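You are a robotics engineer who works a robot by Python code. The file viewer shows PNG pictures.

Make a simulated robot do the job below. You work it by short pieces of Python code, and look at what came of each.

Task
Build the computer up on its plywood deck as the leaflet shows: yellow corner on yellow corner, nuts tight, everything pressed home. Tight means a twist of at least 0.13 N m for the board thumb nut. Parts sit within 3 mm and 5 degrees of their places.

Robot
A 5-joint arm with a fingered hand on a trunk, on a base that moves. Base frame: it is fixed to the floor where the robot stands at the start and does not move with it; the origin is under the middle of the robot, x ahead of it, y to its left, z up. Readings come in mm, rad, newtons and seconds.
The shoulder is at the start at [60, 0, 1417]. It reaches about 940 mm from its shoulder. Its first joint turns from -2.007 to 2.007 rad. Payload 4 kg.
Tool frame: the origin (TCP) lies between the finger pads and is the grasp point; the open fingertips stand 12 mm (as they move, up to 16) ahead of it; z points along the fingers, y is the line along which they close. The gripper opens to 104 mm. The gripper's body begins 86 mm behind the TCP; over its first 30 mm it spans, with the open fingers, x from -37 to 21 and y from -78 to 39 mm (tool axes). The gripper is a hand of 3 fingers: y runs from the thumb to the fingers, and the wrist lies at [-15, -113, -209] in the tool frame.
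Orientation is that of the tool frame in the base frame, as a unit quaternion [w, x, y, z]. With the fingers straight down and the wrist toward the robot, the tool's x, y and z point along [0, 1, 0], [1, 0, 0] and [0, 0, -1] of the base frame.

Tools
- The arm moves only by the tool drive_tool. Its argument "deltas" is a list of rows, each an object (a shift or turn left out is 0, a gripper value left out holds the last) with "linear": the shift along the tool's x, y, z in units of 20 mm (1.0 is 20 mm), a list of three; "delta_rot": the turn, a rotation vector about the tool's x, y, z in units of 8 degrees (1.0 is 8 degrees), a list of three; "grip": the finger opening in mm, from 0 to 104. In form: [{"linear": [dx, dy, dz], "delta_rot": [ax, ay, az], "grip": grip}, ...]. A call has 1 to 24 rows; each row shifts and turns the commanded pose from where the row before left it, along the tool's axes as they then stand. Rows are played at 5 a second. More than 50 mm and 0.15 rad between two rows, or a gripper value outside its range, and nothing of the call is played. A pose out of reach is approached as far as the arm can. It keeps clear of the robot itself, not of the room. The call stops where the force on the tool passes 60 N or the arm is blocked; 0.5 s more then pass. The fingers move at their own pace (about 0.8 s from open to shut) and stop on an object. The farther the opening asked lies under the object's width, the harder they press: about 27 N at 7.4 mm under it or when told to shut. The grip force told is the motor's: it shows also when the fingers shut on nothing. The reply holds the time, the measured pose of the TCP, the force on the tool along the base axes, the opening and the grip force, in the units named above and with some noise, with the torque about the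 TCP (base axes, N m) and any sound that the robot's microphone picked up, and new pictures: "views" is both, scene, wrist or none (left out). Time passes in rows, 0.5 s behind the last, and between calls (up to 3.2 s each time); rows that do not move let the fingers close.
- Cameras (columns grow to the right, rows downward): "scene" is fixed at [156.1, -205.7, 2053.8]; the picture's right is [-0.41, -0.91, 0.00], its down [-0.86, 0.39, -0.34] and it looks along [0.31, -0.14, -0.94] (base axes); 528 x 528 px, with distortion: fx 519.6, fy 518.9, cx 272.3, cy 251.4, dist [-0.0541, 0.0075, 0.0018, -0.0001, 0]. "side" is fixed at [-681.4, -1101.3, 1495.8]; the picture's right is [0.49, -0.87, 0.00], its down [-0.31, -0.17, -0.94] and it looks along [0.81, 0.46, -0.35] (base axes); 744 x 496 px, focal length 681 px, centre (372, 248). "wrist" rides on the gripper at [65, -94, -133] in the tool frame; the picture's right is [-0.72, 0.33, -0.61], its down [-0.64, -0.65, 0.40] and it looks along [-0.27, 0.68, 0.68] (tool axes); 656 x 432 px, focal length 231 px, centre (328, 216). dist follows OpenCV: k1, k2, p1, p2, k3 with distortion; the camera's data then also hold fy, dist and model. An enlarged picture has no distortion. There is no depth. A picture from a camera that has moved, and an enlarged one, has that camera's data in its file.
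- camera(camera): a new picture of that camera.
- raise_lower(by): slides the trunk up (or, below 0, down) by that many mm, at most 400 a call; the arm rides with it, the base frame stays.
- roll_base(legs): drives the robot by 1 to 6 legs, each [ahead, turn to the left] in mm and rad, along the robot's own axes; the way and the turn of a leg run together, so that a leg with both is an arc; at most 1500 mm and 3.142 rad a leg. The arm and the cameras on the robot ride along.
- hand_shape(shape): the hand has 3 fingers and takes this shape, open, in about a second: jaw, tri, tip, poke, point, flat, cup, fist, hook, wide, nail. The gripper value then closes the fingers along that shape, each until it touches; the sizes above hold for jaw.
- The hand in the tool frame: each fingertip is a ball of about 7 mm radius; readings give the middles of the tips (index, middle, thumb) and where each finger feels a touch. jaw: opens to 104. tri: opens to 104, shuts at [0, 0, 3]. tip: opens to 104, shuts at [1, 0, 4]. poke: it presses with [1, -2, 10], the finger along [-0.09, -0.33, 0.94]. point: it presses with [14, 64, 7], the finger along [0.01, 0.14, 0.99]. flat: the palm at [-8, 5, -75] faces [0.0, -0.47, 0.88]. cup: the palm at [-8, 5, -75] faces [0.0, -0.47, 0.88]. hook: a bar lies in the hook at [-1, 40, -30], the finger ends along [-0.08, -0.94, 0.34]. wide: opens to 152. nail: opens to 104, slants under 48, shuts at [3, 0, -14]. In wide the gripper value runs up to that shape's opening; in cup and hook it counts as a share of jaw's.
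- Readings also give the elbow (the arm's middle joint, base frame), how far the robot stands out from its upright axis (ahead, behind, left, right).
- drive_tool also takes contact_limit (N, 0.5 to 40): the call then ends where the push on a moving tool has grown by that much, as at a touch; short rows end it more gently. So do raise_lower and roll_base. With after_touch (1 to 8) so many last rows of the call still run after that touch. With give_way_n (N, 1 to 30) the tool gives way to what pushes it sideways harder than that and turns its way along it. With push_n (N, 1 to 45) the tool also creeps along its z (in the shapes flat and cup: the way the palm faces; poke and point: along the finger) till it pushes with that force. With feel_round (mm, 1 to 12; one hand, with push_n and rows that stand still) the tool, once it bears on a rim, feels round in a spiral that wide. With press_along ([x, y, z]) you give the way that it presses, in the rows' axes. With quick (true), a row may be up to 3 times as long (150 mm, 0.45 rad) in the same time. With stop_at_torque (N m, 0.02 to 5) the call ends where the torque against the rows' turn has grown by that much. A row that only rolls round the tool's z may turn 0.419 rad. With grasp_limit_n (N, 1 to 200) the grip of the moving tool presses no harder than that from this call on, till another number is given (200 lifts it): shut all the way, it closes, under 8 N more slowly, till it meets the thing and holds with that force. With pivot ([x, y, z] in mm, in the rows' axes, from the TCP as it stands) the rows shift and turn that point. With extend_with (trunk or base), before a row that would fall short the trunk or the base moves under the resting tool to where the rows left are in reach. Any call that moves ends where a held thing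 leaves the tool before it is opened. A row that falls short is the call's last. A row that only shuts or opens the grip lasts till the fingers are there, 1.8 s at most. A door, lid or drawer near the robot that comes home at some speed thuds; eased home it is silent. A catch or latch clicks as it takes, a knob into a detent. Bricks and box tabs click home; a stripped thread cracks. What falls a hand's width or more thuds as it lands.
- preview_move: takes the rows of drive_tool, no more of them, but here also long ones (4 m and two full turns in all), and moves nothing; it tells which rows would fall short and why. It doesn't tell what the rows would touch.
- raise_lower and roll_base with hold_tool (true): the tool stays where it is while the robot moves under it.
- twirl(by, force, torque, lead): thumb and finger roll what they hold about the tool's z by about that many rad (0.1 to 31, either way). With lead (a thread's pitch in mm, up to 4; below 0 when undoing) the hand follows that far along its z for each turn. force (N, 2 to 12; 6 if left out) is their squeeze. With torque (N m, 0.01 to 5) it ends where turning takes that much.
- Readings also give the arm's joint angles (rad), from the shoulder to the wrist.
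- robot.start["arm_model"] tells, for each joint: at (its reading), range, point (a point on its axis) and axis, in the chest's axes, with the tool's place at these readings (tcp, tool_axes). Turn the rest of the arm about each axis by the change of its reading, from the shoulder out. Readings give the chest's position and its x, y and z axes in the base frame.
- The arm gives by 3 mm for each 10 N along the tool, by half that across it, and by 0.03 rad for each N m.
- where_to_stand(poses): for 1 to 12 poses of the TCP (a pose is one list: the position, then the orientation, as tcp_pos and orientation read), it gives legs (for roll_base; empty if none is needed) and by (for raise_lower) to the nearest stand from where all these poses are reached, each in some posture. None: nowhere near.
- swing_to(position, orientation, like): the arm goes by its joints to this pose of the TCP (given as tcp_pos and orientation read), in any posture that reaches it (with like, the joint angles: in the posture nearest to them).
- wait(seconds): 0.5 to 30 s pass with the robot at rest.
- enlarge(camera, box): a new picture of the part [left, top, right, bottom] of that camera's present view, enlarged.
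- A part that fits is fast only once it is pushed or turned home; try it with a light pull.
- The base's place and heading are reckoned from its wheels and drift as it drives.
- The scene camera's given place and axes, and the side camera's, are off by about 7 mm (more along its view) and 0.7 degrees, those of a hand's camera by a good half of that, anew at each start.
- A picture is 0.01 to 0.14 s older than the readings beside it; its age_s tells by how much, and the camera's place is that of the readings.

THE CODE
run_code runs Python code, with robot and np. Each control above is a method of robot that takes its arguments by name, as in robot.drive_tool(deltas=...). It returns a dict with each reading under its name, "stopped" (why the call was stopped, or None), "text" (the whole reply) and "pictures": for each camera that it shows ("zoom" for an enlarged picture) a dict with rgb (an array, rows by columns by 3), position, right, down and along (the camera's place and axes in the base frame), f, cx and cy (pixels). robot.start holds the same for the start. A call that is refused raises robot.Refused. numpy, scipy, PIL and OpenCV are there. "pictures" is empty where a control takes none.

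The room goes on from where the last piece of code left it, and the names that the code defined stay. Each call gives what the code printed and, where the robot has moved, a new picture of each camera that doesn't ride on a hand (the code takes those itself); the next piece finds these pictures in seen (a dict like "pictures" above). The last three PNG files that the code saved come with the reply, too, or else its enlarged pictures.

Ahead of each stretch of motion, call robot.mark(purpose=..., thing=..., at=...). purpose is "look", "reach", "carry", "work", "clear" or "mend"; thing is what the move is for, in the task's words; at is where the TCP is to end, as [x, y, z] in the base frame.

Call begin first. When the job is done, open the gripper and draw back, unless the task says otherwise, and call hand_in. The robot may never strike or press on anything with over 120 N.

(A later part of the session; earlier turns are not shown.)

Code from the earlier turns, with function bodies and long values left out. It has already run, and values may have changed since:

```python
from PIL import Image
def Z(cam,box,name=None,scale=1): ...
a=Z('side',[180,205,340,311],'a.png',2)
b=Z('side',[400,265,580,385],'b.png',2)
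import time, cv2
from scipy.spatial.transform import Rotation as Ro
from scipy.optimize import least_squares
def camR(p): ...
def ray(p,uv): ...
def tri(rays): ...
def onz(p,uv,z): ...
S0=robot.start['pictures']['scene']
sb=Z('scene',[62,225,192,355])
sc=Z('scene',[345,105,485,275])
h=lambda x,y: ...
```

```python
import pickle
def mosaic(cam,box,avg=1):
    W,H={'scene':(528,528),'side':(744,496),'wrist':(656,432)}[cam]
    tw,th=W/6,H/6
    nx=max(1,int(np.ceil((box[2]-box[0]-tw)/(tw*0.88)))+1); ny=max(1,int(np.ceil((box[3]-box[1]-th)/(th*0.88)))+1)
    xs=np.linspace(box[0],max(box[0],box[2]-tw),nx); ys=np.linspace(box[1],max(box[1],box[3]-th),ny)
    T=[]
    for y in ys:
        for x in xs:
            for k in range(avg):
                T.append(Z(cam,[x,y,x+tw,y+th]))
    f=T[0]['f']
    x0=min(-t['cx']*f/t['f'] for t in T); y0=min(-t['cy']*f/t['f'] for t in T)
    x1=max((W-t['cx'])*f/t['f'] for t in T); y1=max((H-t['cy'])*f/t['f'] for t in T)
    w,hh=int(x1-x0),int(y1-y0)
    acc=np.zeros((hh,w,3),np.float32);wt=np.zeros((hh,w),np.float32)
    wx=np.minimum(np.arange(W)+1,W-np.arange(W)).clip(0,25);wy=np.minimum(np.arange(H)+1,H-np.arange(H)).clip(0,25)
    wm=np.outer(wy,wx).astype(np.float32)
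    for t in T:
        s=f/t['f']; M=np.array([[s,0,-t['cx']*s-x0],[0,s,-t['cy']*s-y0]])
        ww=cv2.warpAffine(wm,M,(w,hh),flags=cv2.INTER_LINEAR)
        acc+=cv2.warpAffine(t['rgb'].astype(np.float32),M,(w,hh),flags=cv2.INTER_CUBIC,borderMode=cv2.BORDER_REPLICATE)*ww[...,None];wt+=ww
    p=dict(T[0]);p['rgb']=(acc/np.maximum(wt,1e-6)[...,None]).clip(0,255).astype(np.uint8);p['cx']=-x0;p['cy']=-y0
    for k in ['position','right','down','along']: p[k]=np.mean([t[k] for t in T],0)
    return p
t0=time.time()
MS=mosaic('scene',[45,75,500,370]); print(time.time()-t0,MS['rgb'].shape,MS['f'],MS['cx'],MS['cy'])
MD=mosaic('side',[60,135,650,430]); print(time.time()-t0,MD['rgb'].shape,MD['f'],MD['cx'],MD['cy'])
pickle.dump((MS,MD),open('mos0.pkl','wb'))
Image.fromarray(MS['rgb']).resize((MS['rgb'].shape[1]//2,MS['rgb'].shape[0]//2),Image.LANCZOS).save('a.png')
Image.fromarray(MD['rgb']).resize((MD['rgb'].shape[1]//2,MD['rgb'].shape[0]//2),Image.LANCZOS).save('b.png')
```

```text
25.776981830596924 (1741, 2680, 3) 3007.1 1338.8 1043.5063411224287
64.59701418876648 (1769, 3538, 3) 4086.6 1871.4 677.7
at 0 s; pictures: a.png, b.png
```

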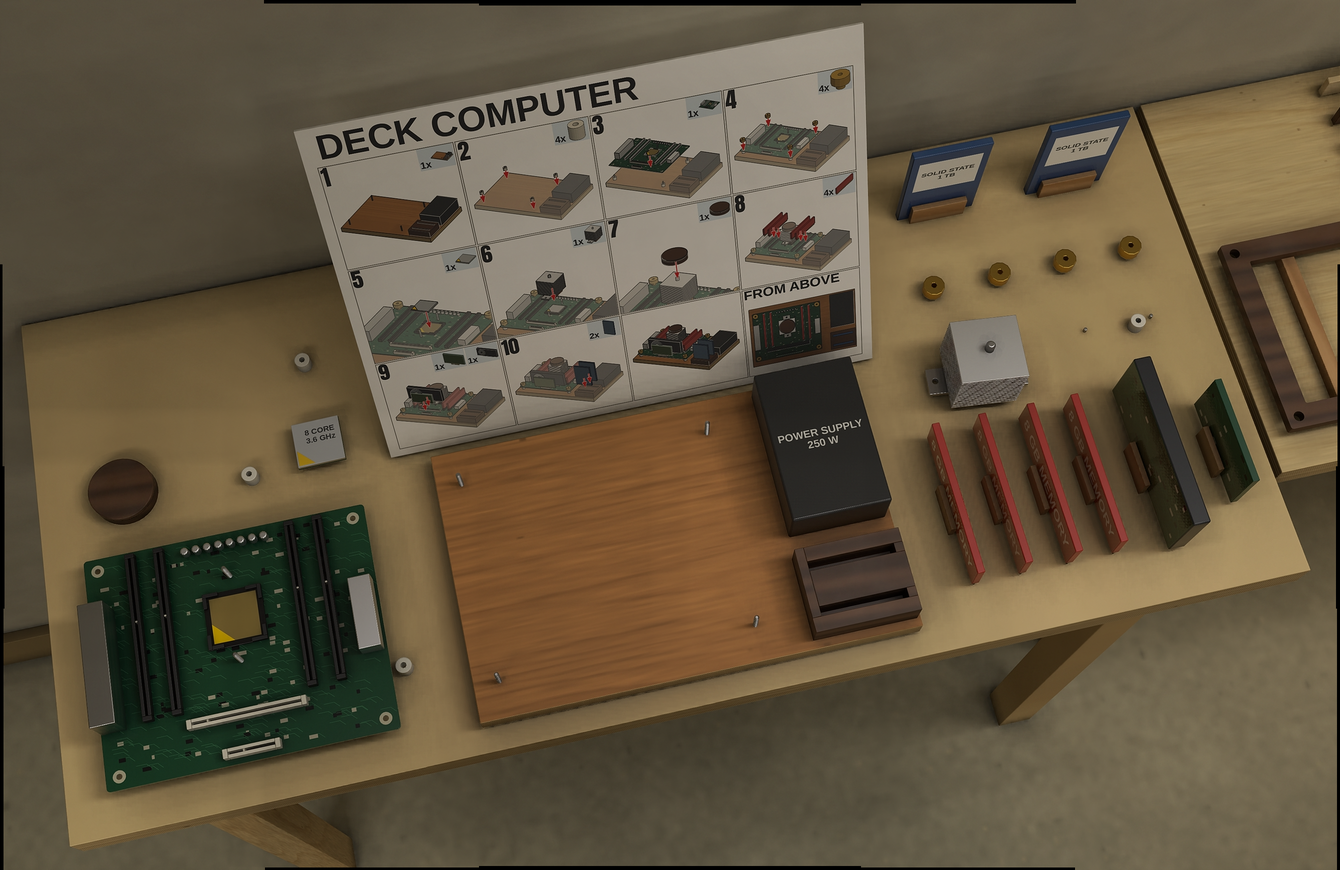

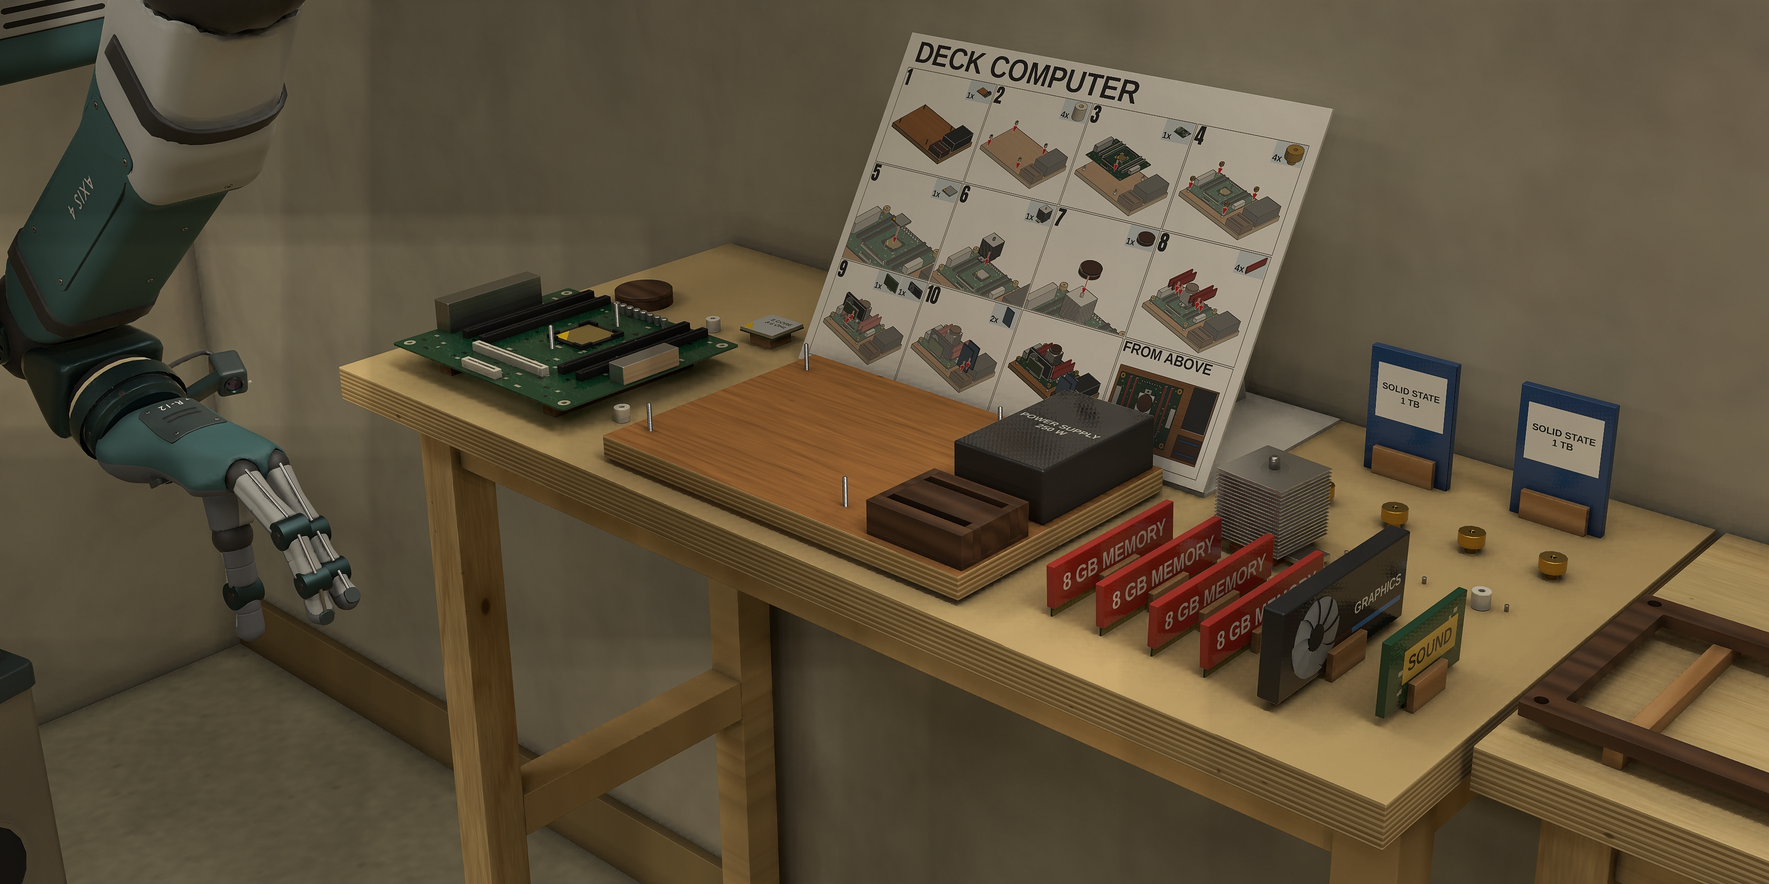

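```python
AM=robot.start['arm_model']
def q2R(q): return Ro.from_quat([q[1],q[2],q[3],q[0]]).as_matrix()
def R2q(R):
    x,y,z,w=Ro.from_matrix(R).as_quat(); return [float(w),float(x),float(y),float(z)]
def Rz(a): return Ro.from_euler('z',a).as_matrix()
def orth(M):
    U,S,Vt=np.linalg.svd(M); return U@Vt
def fk_chest(q):
    R=np.eye(3);t=np.zeros(3)
    for i in range(7):
        ax=np.array(AM['axis'][i]);
        if np.linalg.norm(ax)<.5: continue
        ax=ax/np.linalg.norm(ax);p=np.array(AM['point'][i])
        Ri=Ro.from_rotvec(ax*(q[i]-AM['at'][i])).as_matrix()
        t=R@(p-Ri@p)+t;R=R@Ri
    return R@np.array(AM['tcp'])+t,R@orth(np.array(AM['tool_axes']).T)
RT0=orth(np.array(AM['tool_axes']).T)
AX=RT0.T@np.array(AM['axis'][6]);AX/=np.linalg.norm(AX)
WR=RT0.T@(np.array(AM['point'][5])-np.array(AM['tcp']))
print('roll axis in tool',AX*100,'wrist',WR, np.degrees(np.arctan2(AX[1],AX[2])))
print(fk_chest(robot.start['joint angles']),q2R(robot.start['orientation']))
def Rdown(yaw,phi=0,psi=0):
    # tool y heads along yaw; phi tilt about tool y; psi about tool x
    R=Rz(yaw)@np.array([[0,1,0],[1,0,0],[0,0,-1.]])
    return R@Ro.from_euler('x',psi).as_matrix()@Ro.from_euler('y',phi).as_matrix()
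def row(p0,R0,p1,R1,grip=None):
    d={'linear':[float(x) for x in R0.T@(np.array(p1)-p0)/20],'delta_rot':[float(x) for x in np.degrees(Ro.from_matrix(R0.T@R1).as_rotvec())/8]}
    if grip is not None: d['grip']=float(grip)
    return d
p0=np.array(robot.start['tcp_pos']);R0=q2R(robot.start['orientation'])
P=np.array([518,-133,950.])
hd=np.arctan2(P[1],P[0]-60)-np.arcsin(15.1/np.hypot(P[1],P[0]-60))
for dy in [0,0.1,0.5]:
    r=robot.preview_move(deltas=[row(p0,R0,P,Rdown(hd+dy))]); print(dy,r['text'])
print(robot.where_to_stand(poses=[[518,-133,950]+R2q(Rdown(1.36))])['text'])
r=robot.camera(camera='wrist'); print(r.keys(), r['text'])
Image.fromarray(r['pictures']['wrist']['rgb']).resize((1312,864),Image.LANCZOS).save('a.png')
Z('scene',[70,330,470,528],'b.png',2)
Image.fromarray(robot.camera(camera='side')['pictures']['side']['rgb']).save('c.png')
```

```text
roll axis in tool [ 0.01 60.18 79.87] wrist [ -15.11 -113.45 -209.21] 36.997991926097335
(array([  19.07, -282.76, -461.08]), array([[ 0.97, -0.21, -0.07],
       [-0.22, -0.86, -0.47],
       [ 0.04,  0.47, -0.88]])) [[ 0.98 -0.21 -0.07]
 [-0.22 -0.86 -0.47]
 [ 0.04  0.47 -0.88]]
0 would fall short: row 1 (row 1: joint 4 at its end (1 is at the shoulder); short by 511.0 mm and 1.518 rad; another posture of the arm reaches the last pose; with extend_with the robot looks for a place from which the rows are in reach)
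fingertips at the last pose, as now bent (base frame): [[575.0, -145.0, 948.0], [571.0, -161.0, 947.0], [462.0, -114.0, 949.0]]
0.1 would fall short: row 1 (row 1: joint 4 at its end (1 is at the shoulder); short by 500.0 mm and 1.571 rad; no clear posture reaches the last pose from here; it does with the base -200.0 mm ahead and 0.0 to the left; it does with the tool turned by [0.105, 0.506, 0.0] rad about the base axes; with extend_with the robot looks for a place from which the rows are in reach)
fingertips at the last pose, as now bent (base frame): [[576.0, -139.0, 948.0], [573.0, -156.0, 947.0], [460.0, -120.0, 949.0]]
0.5 would fall short: row 1 (row 1: joint 4 at its end (1 is at the shoulder); short by 461.0 mm and 1.763 rad; no clear posture reaches the last pose from here; with extend_with the robot looks for a place from which the rows are in reach)
fingertips at the last pose, as now bent (base frame): [[574.0, -116.0, 948.0], [578.0, -132.0, 947.0], [460.0, -143.0, 949.0]]
legs: None
by: None
dict_keys(['stopped', 'text', 'taken', 'pictures']) taken
at 0 s; pictures: scene, side, a.png, b.png, c.png
```

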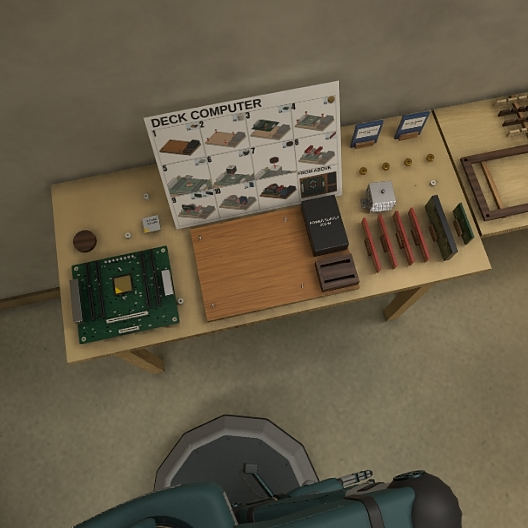

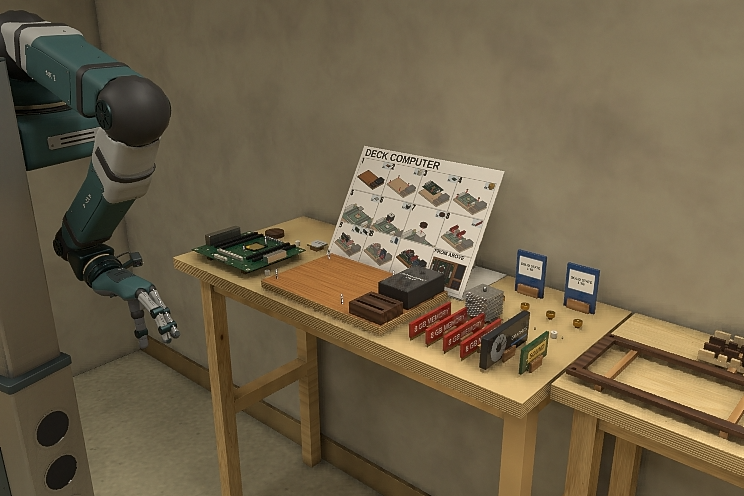

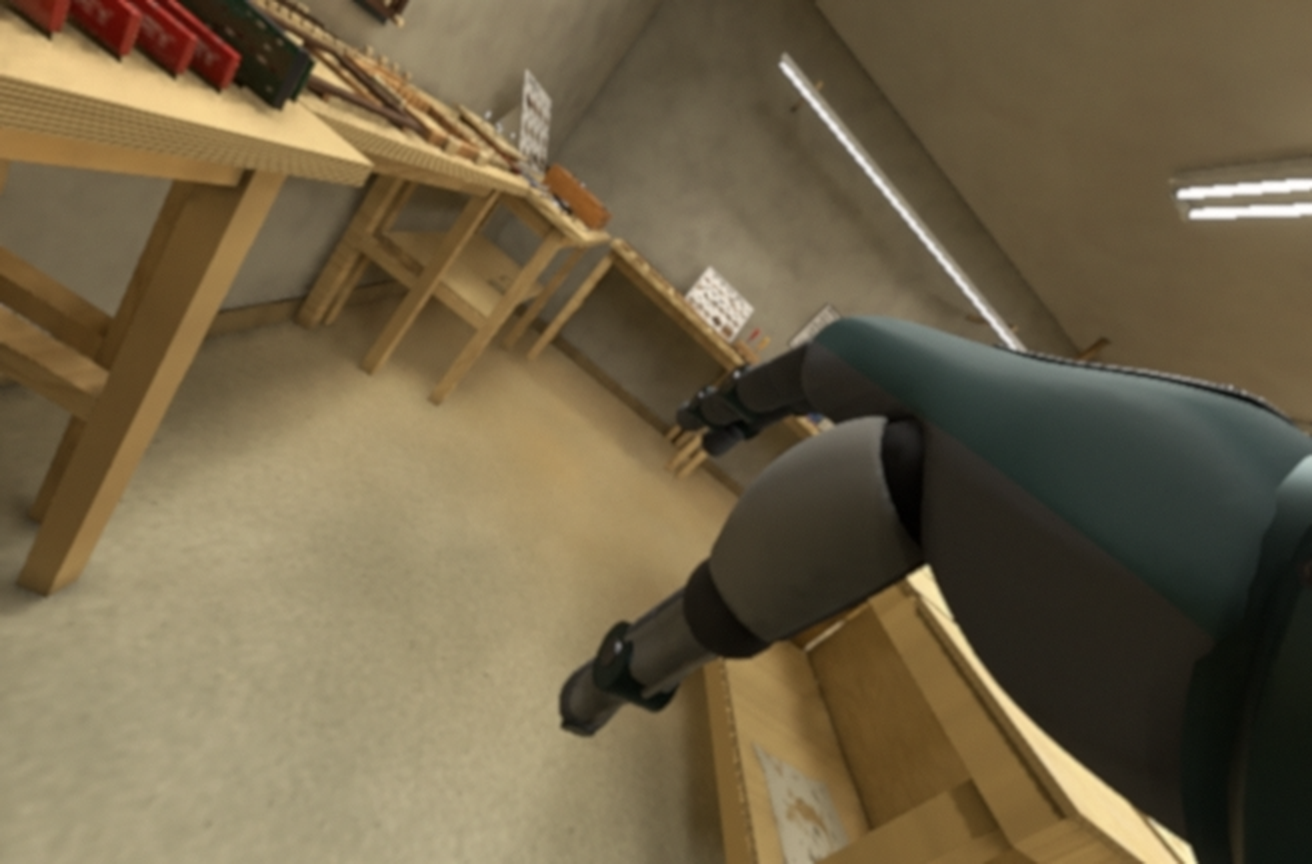

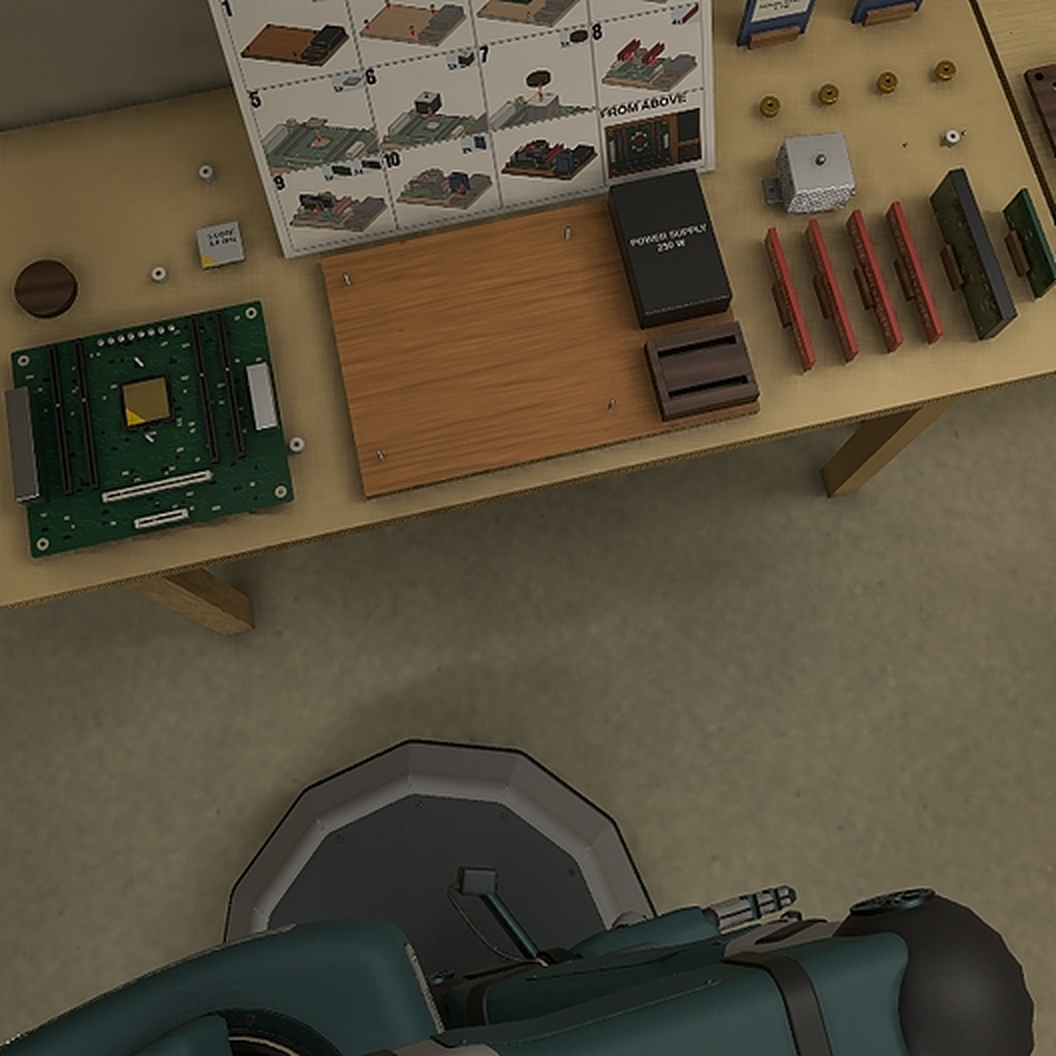

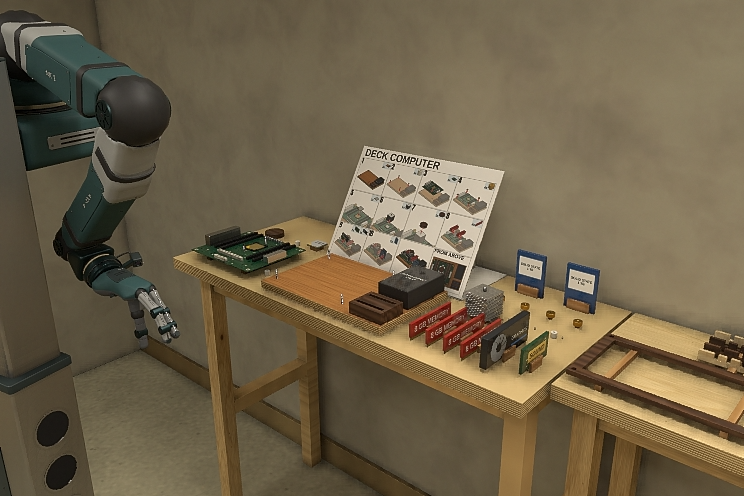

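```python
from PIL import ImageDraw
def proj(p,X):
    X=np.asarray(X,float);c=(X-np.array(p['position']))@camR(p).T
    return np.stack([p['f']*c[...,0]/c[...,2]+p['cx'],p['f']*c[...,1]/c[...,2]+p['cy']],-1)
def patch(p,uv,half=20,mag=5,gain=1.0):
    n=2*half*mag
    M=np.array([[mag,0,n/2-mag*uv[0]],[0,mag,n/2-mag*uv[1]]],float)
    im=cv2.warpAffine(p['rgb'],M,(n,n),flags=cv2.INTER_CUBIC)
    return (im.astype(np.float32)*gain).clip(0,255).astype(np.uint8)
def sheet(items,name,half=20,mag=5,cols=7,gain=1.3):
    n=2*half*mag;rows=(len(items)+cols-1)//cols
    S=Image.new('RGB',(cols*n,rows*n));d=ImageDraw.Draw(S)
    for i,(lab,p,uv) in enumerate(items):
        x,y=(i%cols)*n,(i//cols)*n
        S.paste(Image.fromarray(patch(p,uv,half,mag,gain)),(x,y))
        c=(x+n/2,y+n/2)
        for sx,sy in [(1,0),(-1,0),(0,1),(0,-1)]:
            d.line([c[0]+sx*4,c[1]+sy*4,c[0]+sx*14,c[1]+sy*14],fill=(255,0,255))
        d.text((x+2,y+2),lab,fill=(0,255,255));d.rectangle([x,y,x+n,y+n],outline=(0,0,0))
    S.save(name)
pts={'hFL':((119,776),(414,341)),'hFR':((385,718),(560,401)),'hBR':((352,518),(719,343)),'hBL':((97,571),(563,291)),
'sp1':((403,665),(622,406)),'sp2':((249,474),(713,319)),'sp4':((1138,320),(1481,591)),'n2':((999,271),(1395,507)),'n3':((1064,258),(1472,531)),'n4':((1130,245),(1553,557)),
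'tFL':((69,847),(339,367)),'tFR':((1310,568),(1386,806)),'tBL':((22,324),(735,243)),'tBR':((1134,107),(1715,529)),
'dFL':((481,722),(603,437)),'dFR':((922,624),(959,573)),'lTL':((295,132),(912,33)),'lTR':((863,25),(1333,109)),
'psFL':((789,524),(955,442)),'psFR':((891,501),(1044,473)),'fr1':((1299,415),(1542,700)),'fr2':((1234,253),(1654,603)),
'hsFL':((954,381),(1218,466)),'hsFR':((1029,373),(1281,483)),'hsBR':((1017,315),(1332,460)),'cpFL':((298,468),(741,328)),'cpFR':((345,458),(773,337)),'cpBR':((338,416),(803,325))}
PS={k:np.array(v[0],float)*2 for k,v in pts.items()};PD={k:np.array(v[1],float)*2 for k,v in pts.items()}
sheet([(k,MS,PS[k]) for k in pts],'a.png');sheet([(k,MD,PD[k]) for k in pts],'b.png')
W0=r['pictures']['wrist']
for uv in [(355,330),(460,285),(365,430),(600,425),(25,295),(185,185),(220,200)]:
    print(uv,[onz(W0,uv,z).round() for z in (0,300,500,700)])
```

```text
(355, 330) [array([-1380., -1234.,     0.]), array([-946., -919.,  300.]), array([-656., -709.,  500.]), array([-366., -500.,  700.])]
(460, 285) [array([-9423., -5728.,     0.]), array([-6646., -4105.,   300.]), array([-4794., -3022.,   500.]), array([-2943., -1940.,   700.])]
(365, 430) [array([-1209.,  -590.,     0.]), array([-824., -463.,  300.]), array([-568., -378.,  500.]), array([-311., -294.,  700.])]
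(600, 425) [array([-14643.,  -1725.,      0.]), array([-10345.,  -1268.,    300.]), array([-7480.,  -962.,   500.]), array([-4615.,  -657.,   700.])]
(25, 295) [array([ 351., -809.,    0.]), array([ 281., -618.,  300.]), array([ 235., -491.,  500.]), array([ 189., -364.,  700.])]
(185, 185) [array([  222., -1881.,     0.]), array([  190., -1378.,   300.]), array([  169., -1043.,   500.]), array([ 148., -707.,  700.])]
(220, 200) [array([  -35., -1949.,     0.]), array([    8., -1426.,   300.]), array([   36., -1077.,   500.]), array([  65., -729.,  700.])]
at 0 s; pictures: a.png, b.png
```

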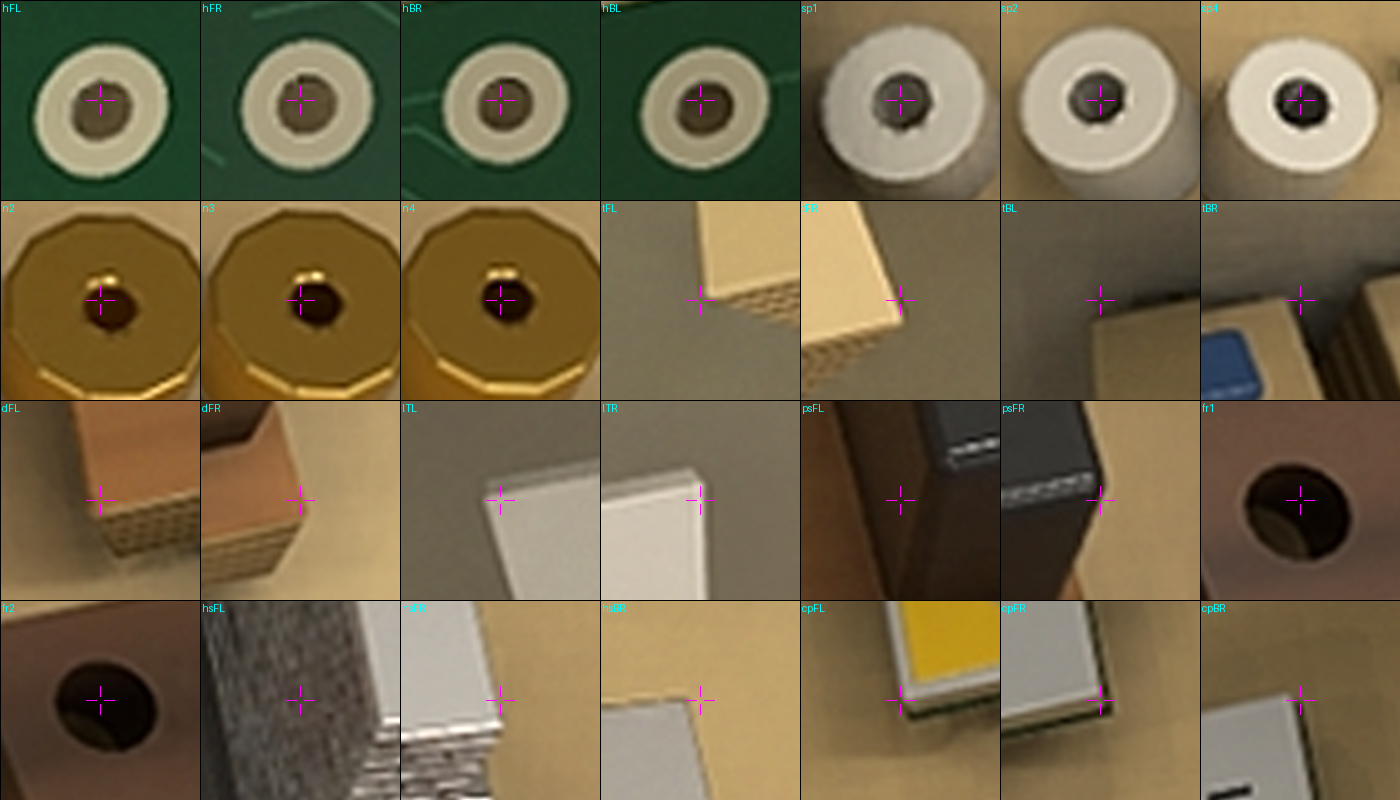

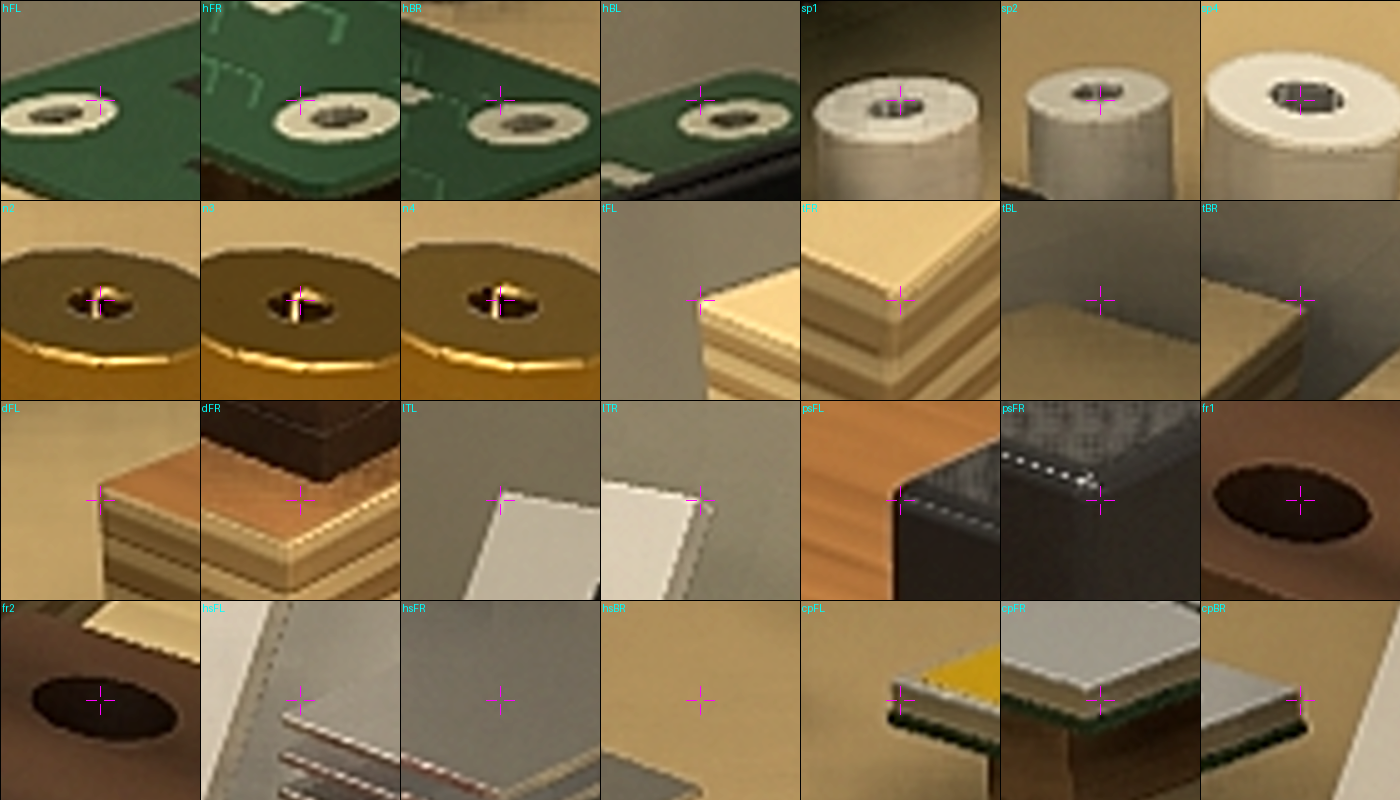

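```python
cS=dict(hFL=(2,10),hFR=(7,4),hBR=(5,4),hBL=(5,8),sp1=(2,2),sp2=(-2,-1),sp4=(2,4),n2=(9,7),n3=(14,3),n4=(6,0),tFL=(5,-3),tFR=(4,22),tBL=(-10,19),tBR=(-11,-3),dFL=(-8,17),dFR=(5,12),lTL=(-15,-1),lTR=(2,-17),fr1=(-3,13),fr2=(6,7),hsFL=(78,30),hsFR=(3,22),hsBR=(-12,-3),cpFL=(0,-5),cpFR=(-5,-14),cpBR=(-10,-6))
cD=dict(hFL=(-43,14),hFR=(39,17),hBR=(28,23),hBL=(35,19),sp1=(-4,8),sp2=(-2,-7),sp4=(7,-1),n2=(0,3),n3=(1,6),n4=(3,1),tFL=(-3,-2),tFR=(-6,-1),tBL=(-47,2),tBR=(8,8),dFL=(-1,-13),dFR=(-10,46),lTL=(-3,-7),lTR=(3,-3),fr1=(-7,3),fr2=(4,8),hsFL=(-20,15),hsFR=(2,97),hsBR=(6,92),cpFL=(-8,-22),cpFR=(-13,-11),cpBR=(0,-13))
OS={k:PS[k]+np.array(cS[k])/5 for k in cS};OD={k:PD[k]+np.array(cD[k])/5 for k in cS}
def adj(p,x):
    q=dict(p);R=camR(p)@Ro.from_rotvec(x[3:6]).as_matrix().T
    q['position']=np.array(p['position'])+x[:3];q['right'],q['down'],q['along']=R;return q
keys=list(cS)
X0=np.array([tri([ray(MS,OS[k]),ray(MD,OD[k])])[0] for k in keys])
groups=[['hFL','hFR','hBR','hBL'],['sp1','sp2','sp4'],['n2','n3','n4'],['tFL','tFR','tBL','tBR'],['dFL','dFR'],['lTL','lTR'],['fr1','fr2'],['hsFL','hsFR','hsBR'],['cpFL','cpFR','cpBR']]
def res(x):
    A=adj(MS,x[:6]);B=adj(MD,x[6:12]);X=x[12:].reshape(-1,3);P=dict(zip(keys,X))
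    w=np.array([1/0.35 if k[0] in 'snf' or k in groups[0] else 1/0.8 for k in keys])[:,None]
    r=[((proj(A,X)-np.array([OS[k] for k in keys]))*w).ravel(),((proj(B,X)-np.array([OD[k] for k in keys]))*w).ravel()]
    for g in groups:
        z=np.array([P[k][2] for k in g]);r.append((z-z.mean())/0.1)
    r+= [x[:3]/5,x[3:6]/0.008,x[6:9]/5,x[9:12]/0.008]
    return np.concatenate(r)
s=least_squares(res,np.r_[np.zeros(12),X0.ravel()],x_scale='jac',loss='soft_l1')
print(s.cost,s.x[:3],np.degrees(s.x[3:6]),s.x[6:9],np.degrees(s.x[9:12]))
A0=adj(MS,s.x[:6]);B0=adj(MD,s.x[6:12]);P=dict(zip(keys,s.x[12:].reshape(-1,3)))
e=P['tFL']-P['tFR']+P['tBL']-P['tBR'];TH=np.arctan2(e[1],e[0])-np.pi/2;print('table yaw',np.degrees(TH))
for k in keys: print(k,P[k],Rz(-TH)@(P[k]-P['tFL']),proj(A0,P[k])-OS[k],proj(B0,P[k])-OD[k])
```

```text
6.851047012057428 [ 1.29  1.21 -6.13] [ 0.13  0.4  -0.23] [-1.29 -1.21  6.13] [0.31 0.08 0.25]
table yaw -11.84549476756365
hFL [509.52  98.5  891.3 ] [ 39.7  -50.54  23.59] [-0.02  0.02] [0.03 0.03]
hFR [ 467.04 -104.19  891.29] [  39.73 -257.63   23.58] [0.01 0.01] [ 0.   -0.05]
hBR [ 632.62 -138.92  891.31] [ 208.91 -257.64   23.59] [ 0.   -0.04] [-0.04  0.06]
hBL [675.15  63.75 891.3 ] [208.93 -50.55  23.58] [0.01 0.01] [ 0.   -0.03]
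sp1 [ 504.48 -131.29  879.69] [  81.94 -276.47   11.97] [ 0.04 -0.07] [-0.09 -0.01]
sp2 [709.98 -73.68 879.69] [ 271.23 -177.91   11.98] [0. 0.] [ 0. -0.]
sp4 [ 525.49 -818.62  879.7 ] [ 243.59 -944.85   11.98] [-0.03  0.01] [0.02 0.02]
n2 [ 615.39 -731.39  882.77] [ 313.66 -841.03   15.06] [-0.04  0.04] [ 0.04 -0.  ]
n3 [ 603.19 -789.86  882.75] [ 313.73 -900.75   15.04] [ 0.07 -0.02] [-0.04 -0.05]
n4 [ 590.93 -848.31  882.78] [ 313.73 -960.48   15.07] [-0.02 -0.04] [-0.02  0.07]
tFL [481.04 156.11 867.71] [0. 0. 0.] [-0.09 -0.01] [0.05 0.27]
tFR [ 272.58 -837.52  867.69] [   -0.06 -1015.26    -0.02] [-0.03  0.62] [ 0.27 -0.44]
tBL [928.71  61.93 867.7 ] [457.47  -0.29  -0.02] [ 0.24 -0.31] [-0.51 -0.2 ]
tBR [ 720.43 -931.38  867.72] [  457.52 -1015.2      0.01] [-0.33  0.1 ] [0.18 0.26]
dFL [ 433.25 -169.52  889.05] [  20.07 -328.5    21.33] [ 0.   -0.36] [-0.27  0.41]
dFR [ 360.12 -520.04  889.03] [  20.45 -686.58   21.31] [0.09 0.13] [ 0.04 -0.28]
lTL [ 823.25 -216.8  1131.79] [ 411.47 -294.72  264.08] [-0.25  0.51] [ 0.75 -0.18]
lTR [ 737.98 -626.26 1131.78] [ 412.07 -712.97  264.07] [ 0.24 -0.39] [-0.41  0.19]
fr1 [ 389.62 -890.72  888.85] [  125.41 -1043.3     21.14] [ 0.06 -0.18] [-0.11  0.11]
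fr2 [ 543.59 -922.95  888.83] [  282.72 -1043.24    21.11] [-0.01  0.08] [ 0.04 -0.08]
hsFL [ 519.85 -632.82  929.3 ] [ 199.93 -764.17   61.59] [ 0.02 -0.4 ] [-0.24  0.52]
hsFR [ 503.54 -686.29  929.29] [ 194.95 -819.84   61.57] [-0.24  0.65] [ 0.47 -0.31]
hsBR [ 556.44 -703.12  929.28] [ 250.17 -825.45   61.57] [0.09 0.08] [ 0.01 -0.26]
cpFL [ 696.38 -113.15  883.92] [ 266.03 -219.33   16.21] [-0.01  0.06] [ 0.06 -0.05]
cpFR [ 689.27 -151.54  883.91] [ 266.95 -258.36   16.2 ] [-0.09  0.59] [ 0.51 -0.59]
cpBR [ 727.09 -158.97  883.93] [ 305.48 -257.87   16.22] [-0.11 -0.06] [0.03 0.42]
at 0 s; pictures: none, as the robot has not moved
```

```python
SC=1.0046
def toT(p):
    q=dict(p);R=Rz(-TH);q['position']=SC*R@(np.array(p['position'])-P['tFL'])
    for k in ['right','down','along']: q[k]=R@np.array(p[k])
    return q
AT=toT(A0);BT=toT(B0)
PT={k:SC*Rz(-TH)@(P[k]-P['tFL']) for k in P}
def rect(p,o,ex,ey,w,h,s=5,gain=1.3,grid=10,name=None,lab=(None,None)):
    # plane picture: top-left o, ex to the right, ey down; w,h in mm
    o=np.array(o,float);ex=np.array(ex,float);ey=np.array(ey,float)
    U,V=np.meshgrid(np.arange(int(w*s))/s,np.arange(int(h*s))/s)
    uv=proj(p,o+U[...,None]*ex+V[...,None]*ey).astype(np.float32)
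    im=cv2.remap(p['rgb'],uv[...,0],uv[...,1],cv2.INTER_CUBIC)
    im=Image.fromarray((255*((im/255.*gain).clip(0,1))**0.8).astype(np.uint8))
    if grid:
        d=ImageDraw.Draw(im);ia=int(np.argmax(abs(ex)));ib=int(np.argmax(abs(ey)))
        A=[g for g in np.arange(-1500,1500,grid) if 0<=(g-o[ia])/ex[ia]<=w];B=[g for g in np.arange(-1500,1500,grid) if 0<=(g-o[ib])/ey[ib]<=h]
        for a_ in A:
            x=(a_-o[ia])/ex[ia]*s;d.text((x+1,0),str(int(a_)),fill=(0,255,255))
            for b_ in B:
                y=(b_-o[ib])/ey[ib]*s;d.line([x-1,y,x+1,y],fill=(255,0,255));d.line([x,y-1,x,y+1],fill=(255,0,255))
        for b_ in B: d.text((0,(b_-o[ib])/ey[ib]*s),str(int(b_)),fill=(0,255,255))
    if name: im.save(name)
    return im
def top(p,x1,y1,w,h,z,**k): return rect(p,(x1,y1,z),(0,-1,0),(-1,0,0),w,h,**k)
for k in PT: print(k,PT[k])
top(AT,230,-20,260,210,23.7,name='a.png')
top(AT,290,-320,390,280,21.4,s=3.5,name='b.png')
im=Image.fromarray(MD['rgb'][520:900,760:1640]).resize((1760,760),Image.LANCZOS);im.save('c.png')
```

```text
hFL [ 39.88 -50.78  23.7 ]
hFR [  39.91 -258.82   23.69]
hBR [ 209.87 -258.82   23.7 ]
hBL [209.89 -50.78  23.69]
sp1 [  82.31 -277.74   12.03]
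sp2 [ 272.48 -178.72   12.03]
sp4 [ 244.71 -949.2    12.04]
n2 [ 315.11 -844.89   15.13]
n3 [ 315.17 -904.89   15.11]
n4 [ 315.18 -964.9    15.14]
tFL [0. 0. 0.]
tFR [   -0.06 -1019.93    -0.02]
tBL [459.57  -0.29  -0.02]
tBR [  459.63 -1019.87     0.01]
dFL [  20.16 -330.01   21.43]
dFR [  20.54 -689.74   21.41]
lTL [ 413.37 -296.08  265.29]
lTR [ 413.96 -716.25  265.29]
fr1 [  125.99 -1048.1     21.23]
fr2 [  284.02 -1048.04    21.21]
hsFL [ 200.85 -767.68   61.87]
hsFR [ 195.84 -823.61   61.86]
hsBR [ 251.32 -829.25   61.85]
cpFL [ 267.25 -220.33   16.28]
cpFR [ 268.18 -259.54   16.27]
cpBR [ 306.89 -259.05   16.29]
at 0 s; pictures: a.png, b.png, c.png
```

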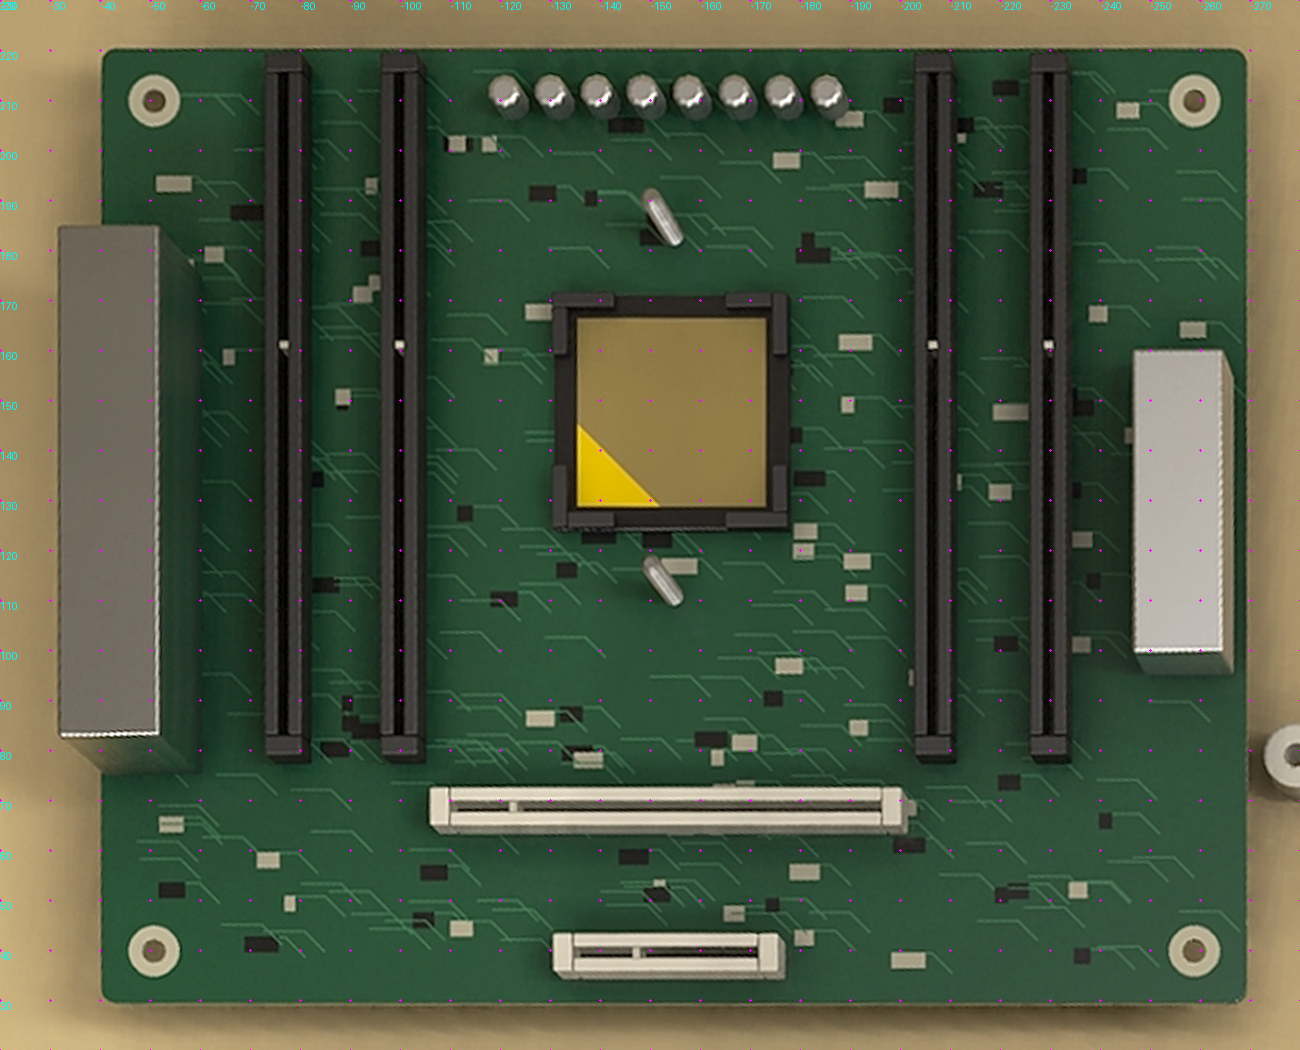

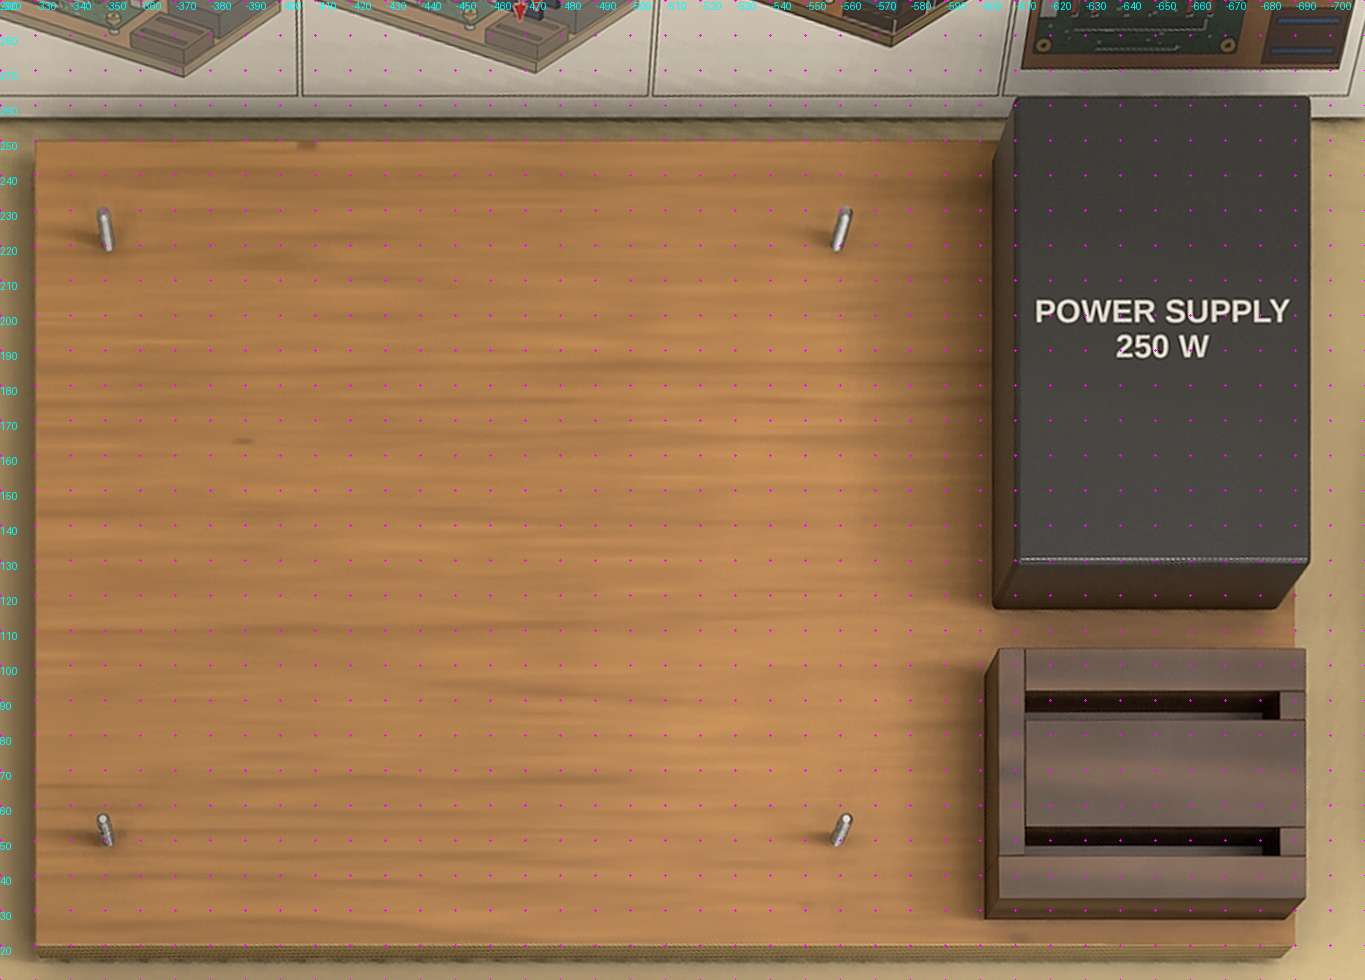

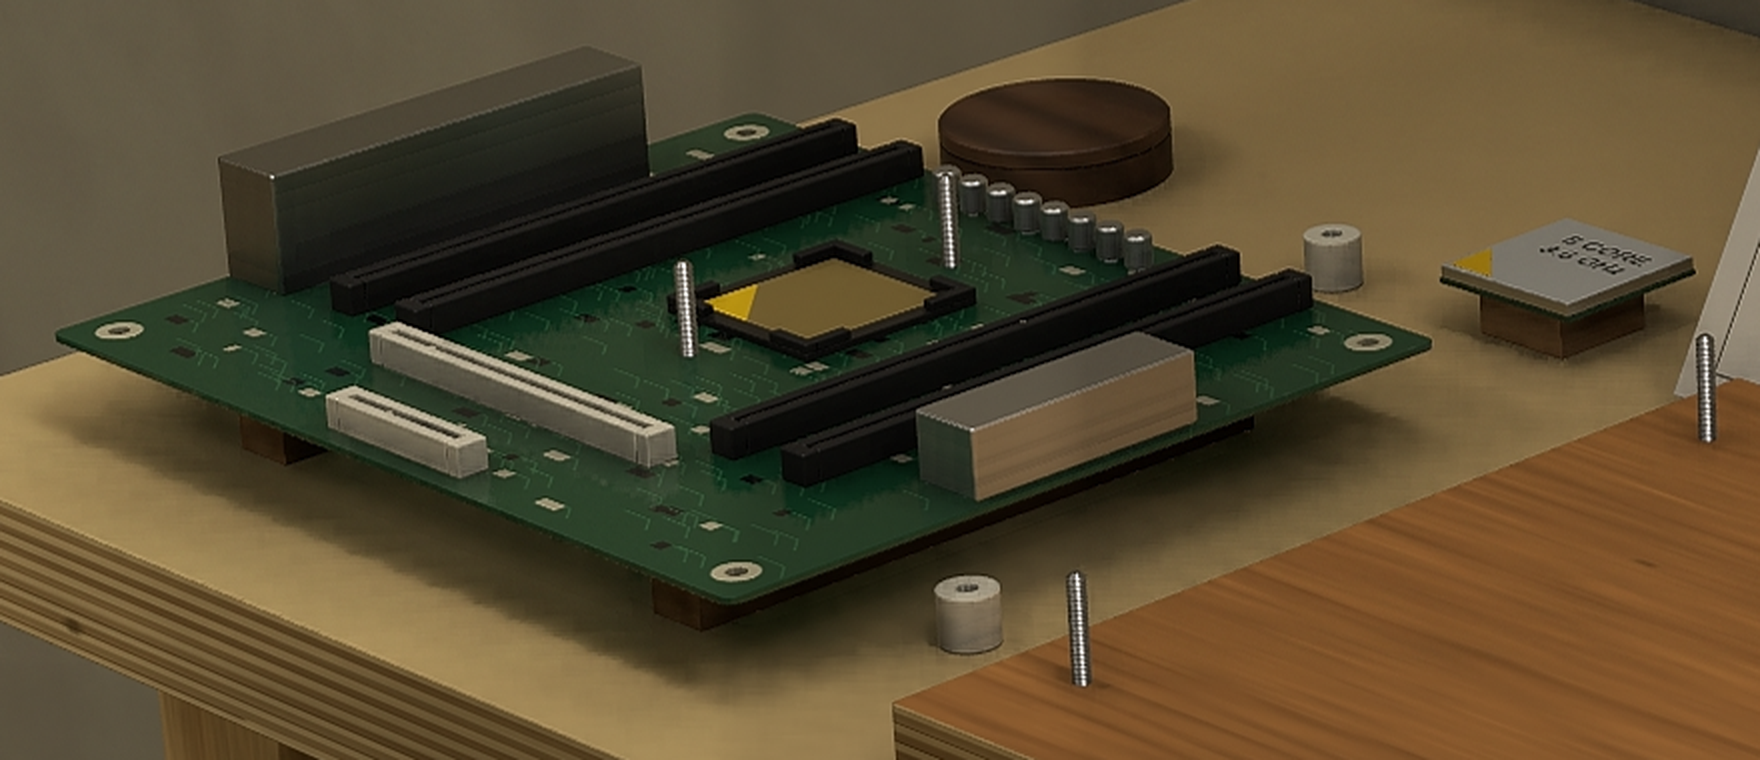

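```python
def front(p,x,y1,z1,w,h,**k): return rect(p,(x,y1,z1),(0,-1,0),(0,0,-1),w,h,**k)
def sidev(p,y,x0,z1,w,h,**k): return rect(p,(x0,y,z1),(1,0,0),(0,0,-1),w,h,**k)
def stack(ims,name,horiz=False):
    if horiz:
        S=Image.new('RGB',(sum(i.width for i in ims)+4*len(ims),max(i.height for i in ims)));x=0
        for i in ims: S.paste(i,(x,0));x+=i.width+4
    else:
        S=Image.new('RGB',(max(i.width for i in ims),sum(i.height for i in ims)+4*len(ims)));y=0
        for i in ims: S.paste(i,(0,y));y+=i.height+4
    S.save(name)
stack([front(BT,63.5,-100,42,110,24,s=12,grid=5,gain=1.6),front(BT,77.5,-190,42,55,24,s=12,grid=5,gain=2.5),front(BT,76,-35,62,80,44,s=12,grid=5,gain=2.5),front(BT,50,-330,55,110,40,s=8,grid=5)],'a.png')
stack([top(AT,225,-65,180,155,31.7,s=7,grid=5,gain=2.2)],'b.png')
top(AT,460,-720,305,450,15,s=2.6,name='c.png',grid=20)
```

```text
at 0 s; pictures: a.png, b.png, c.png
```

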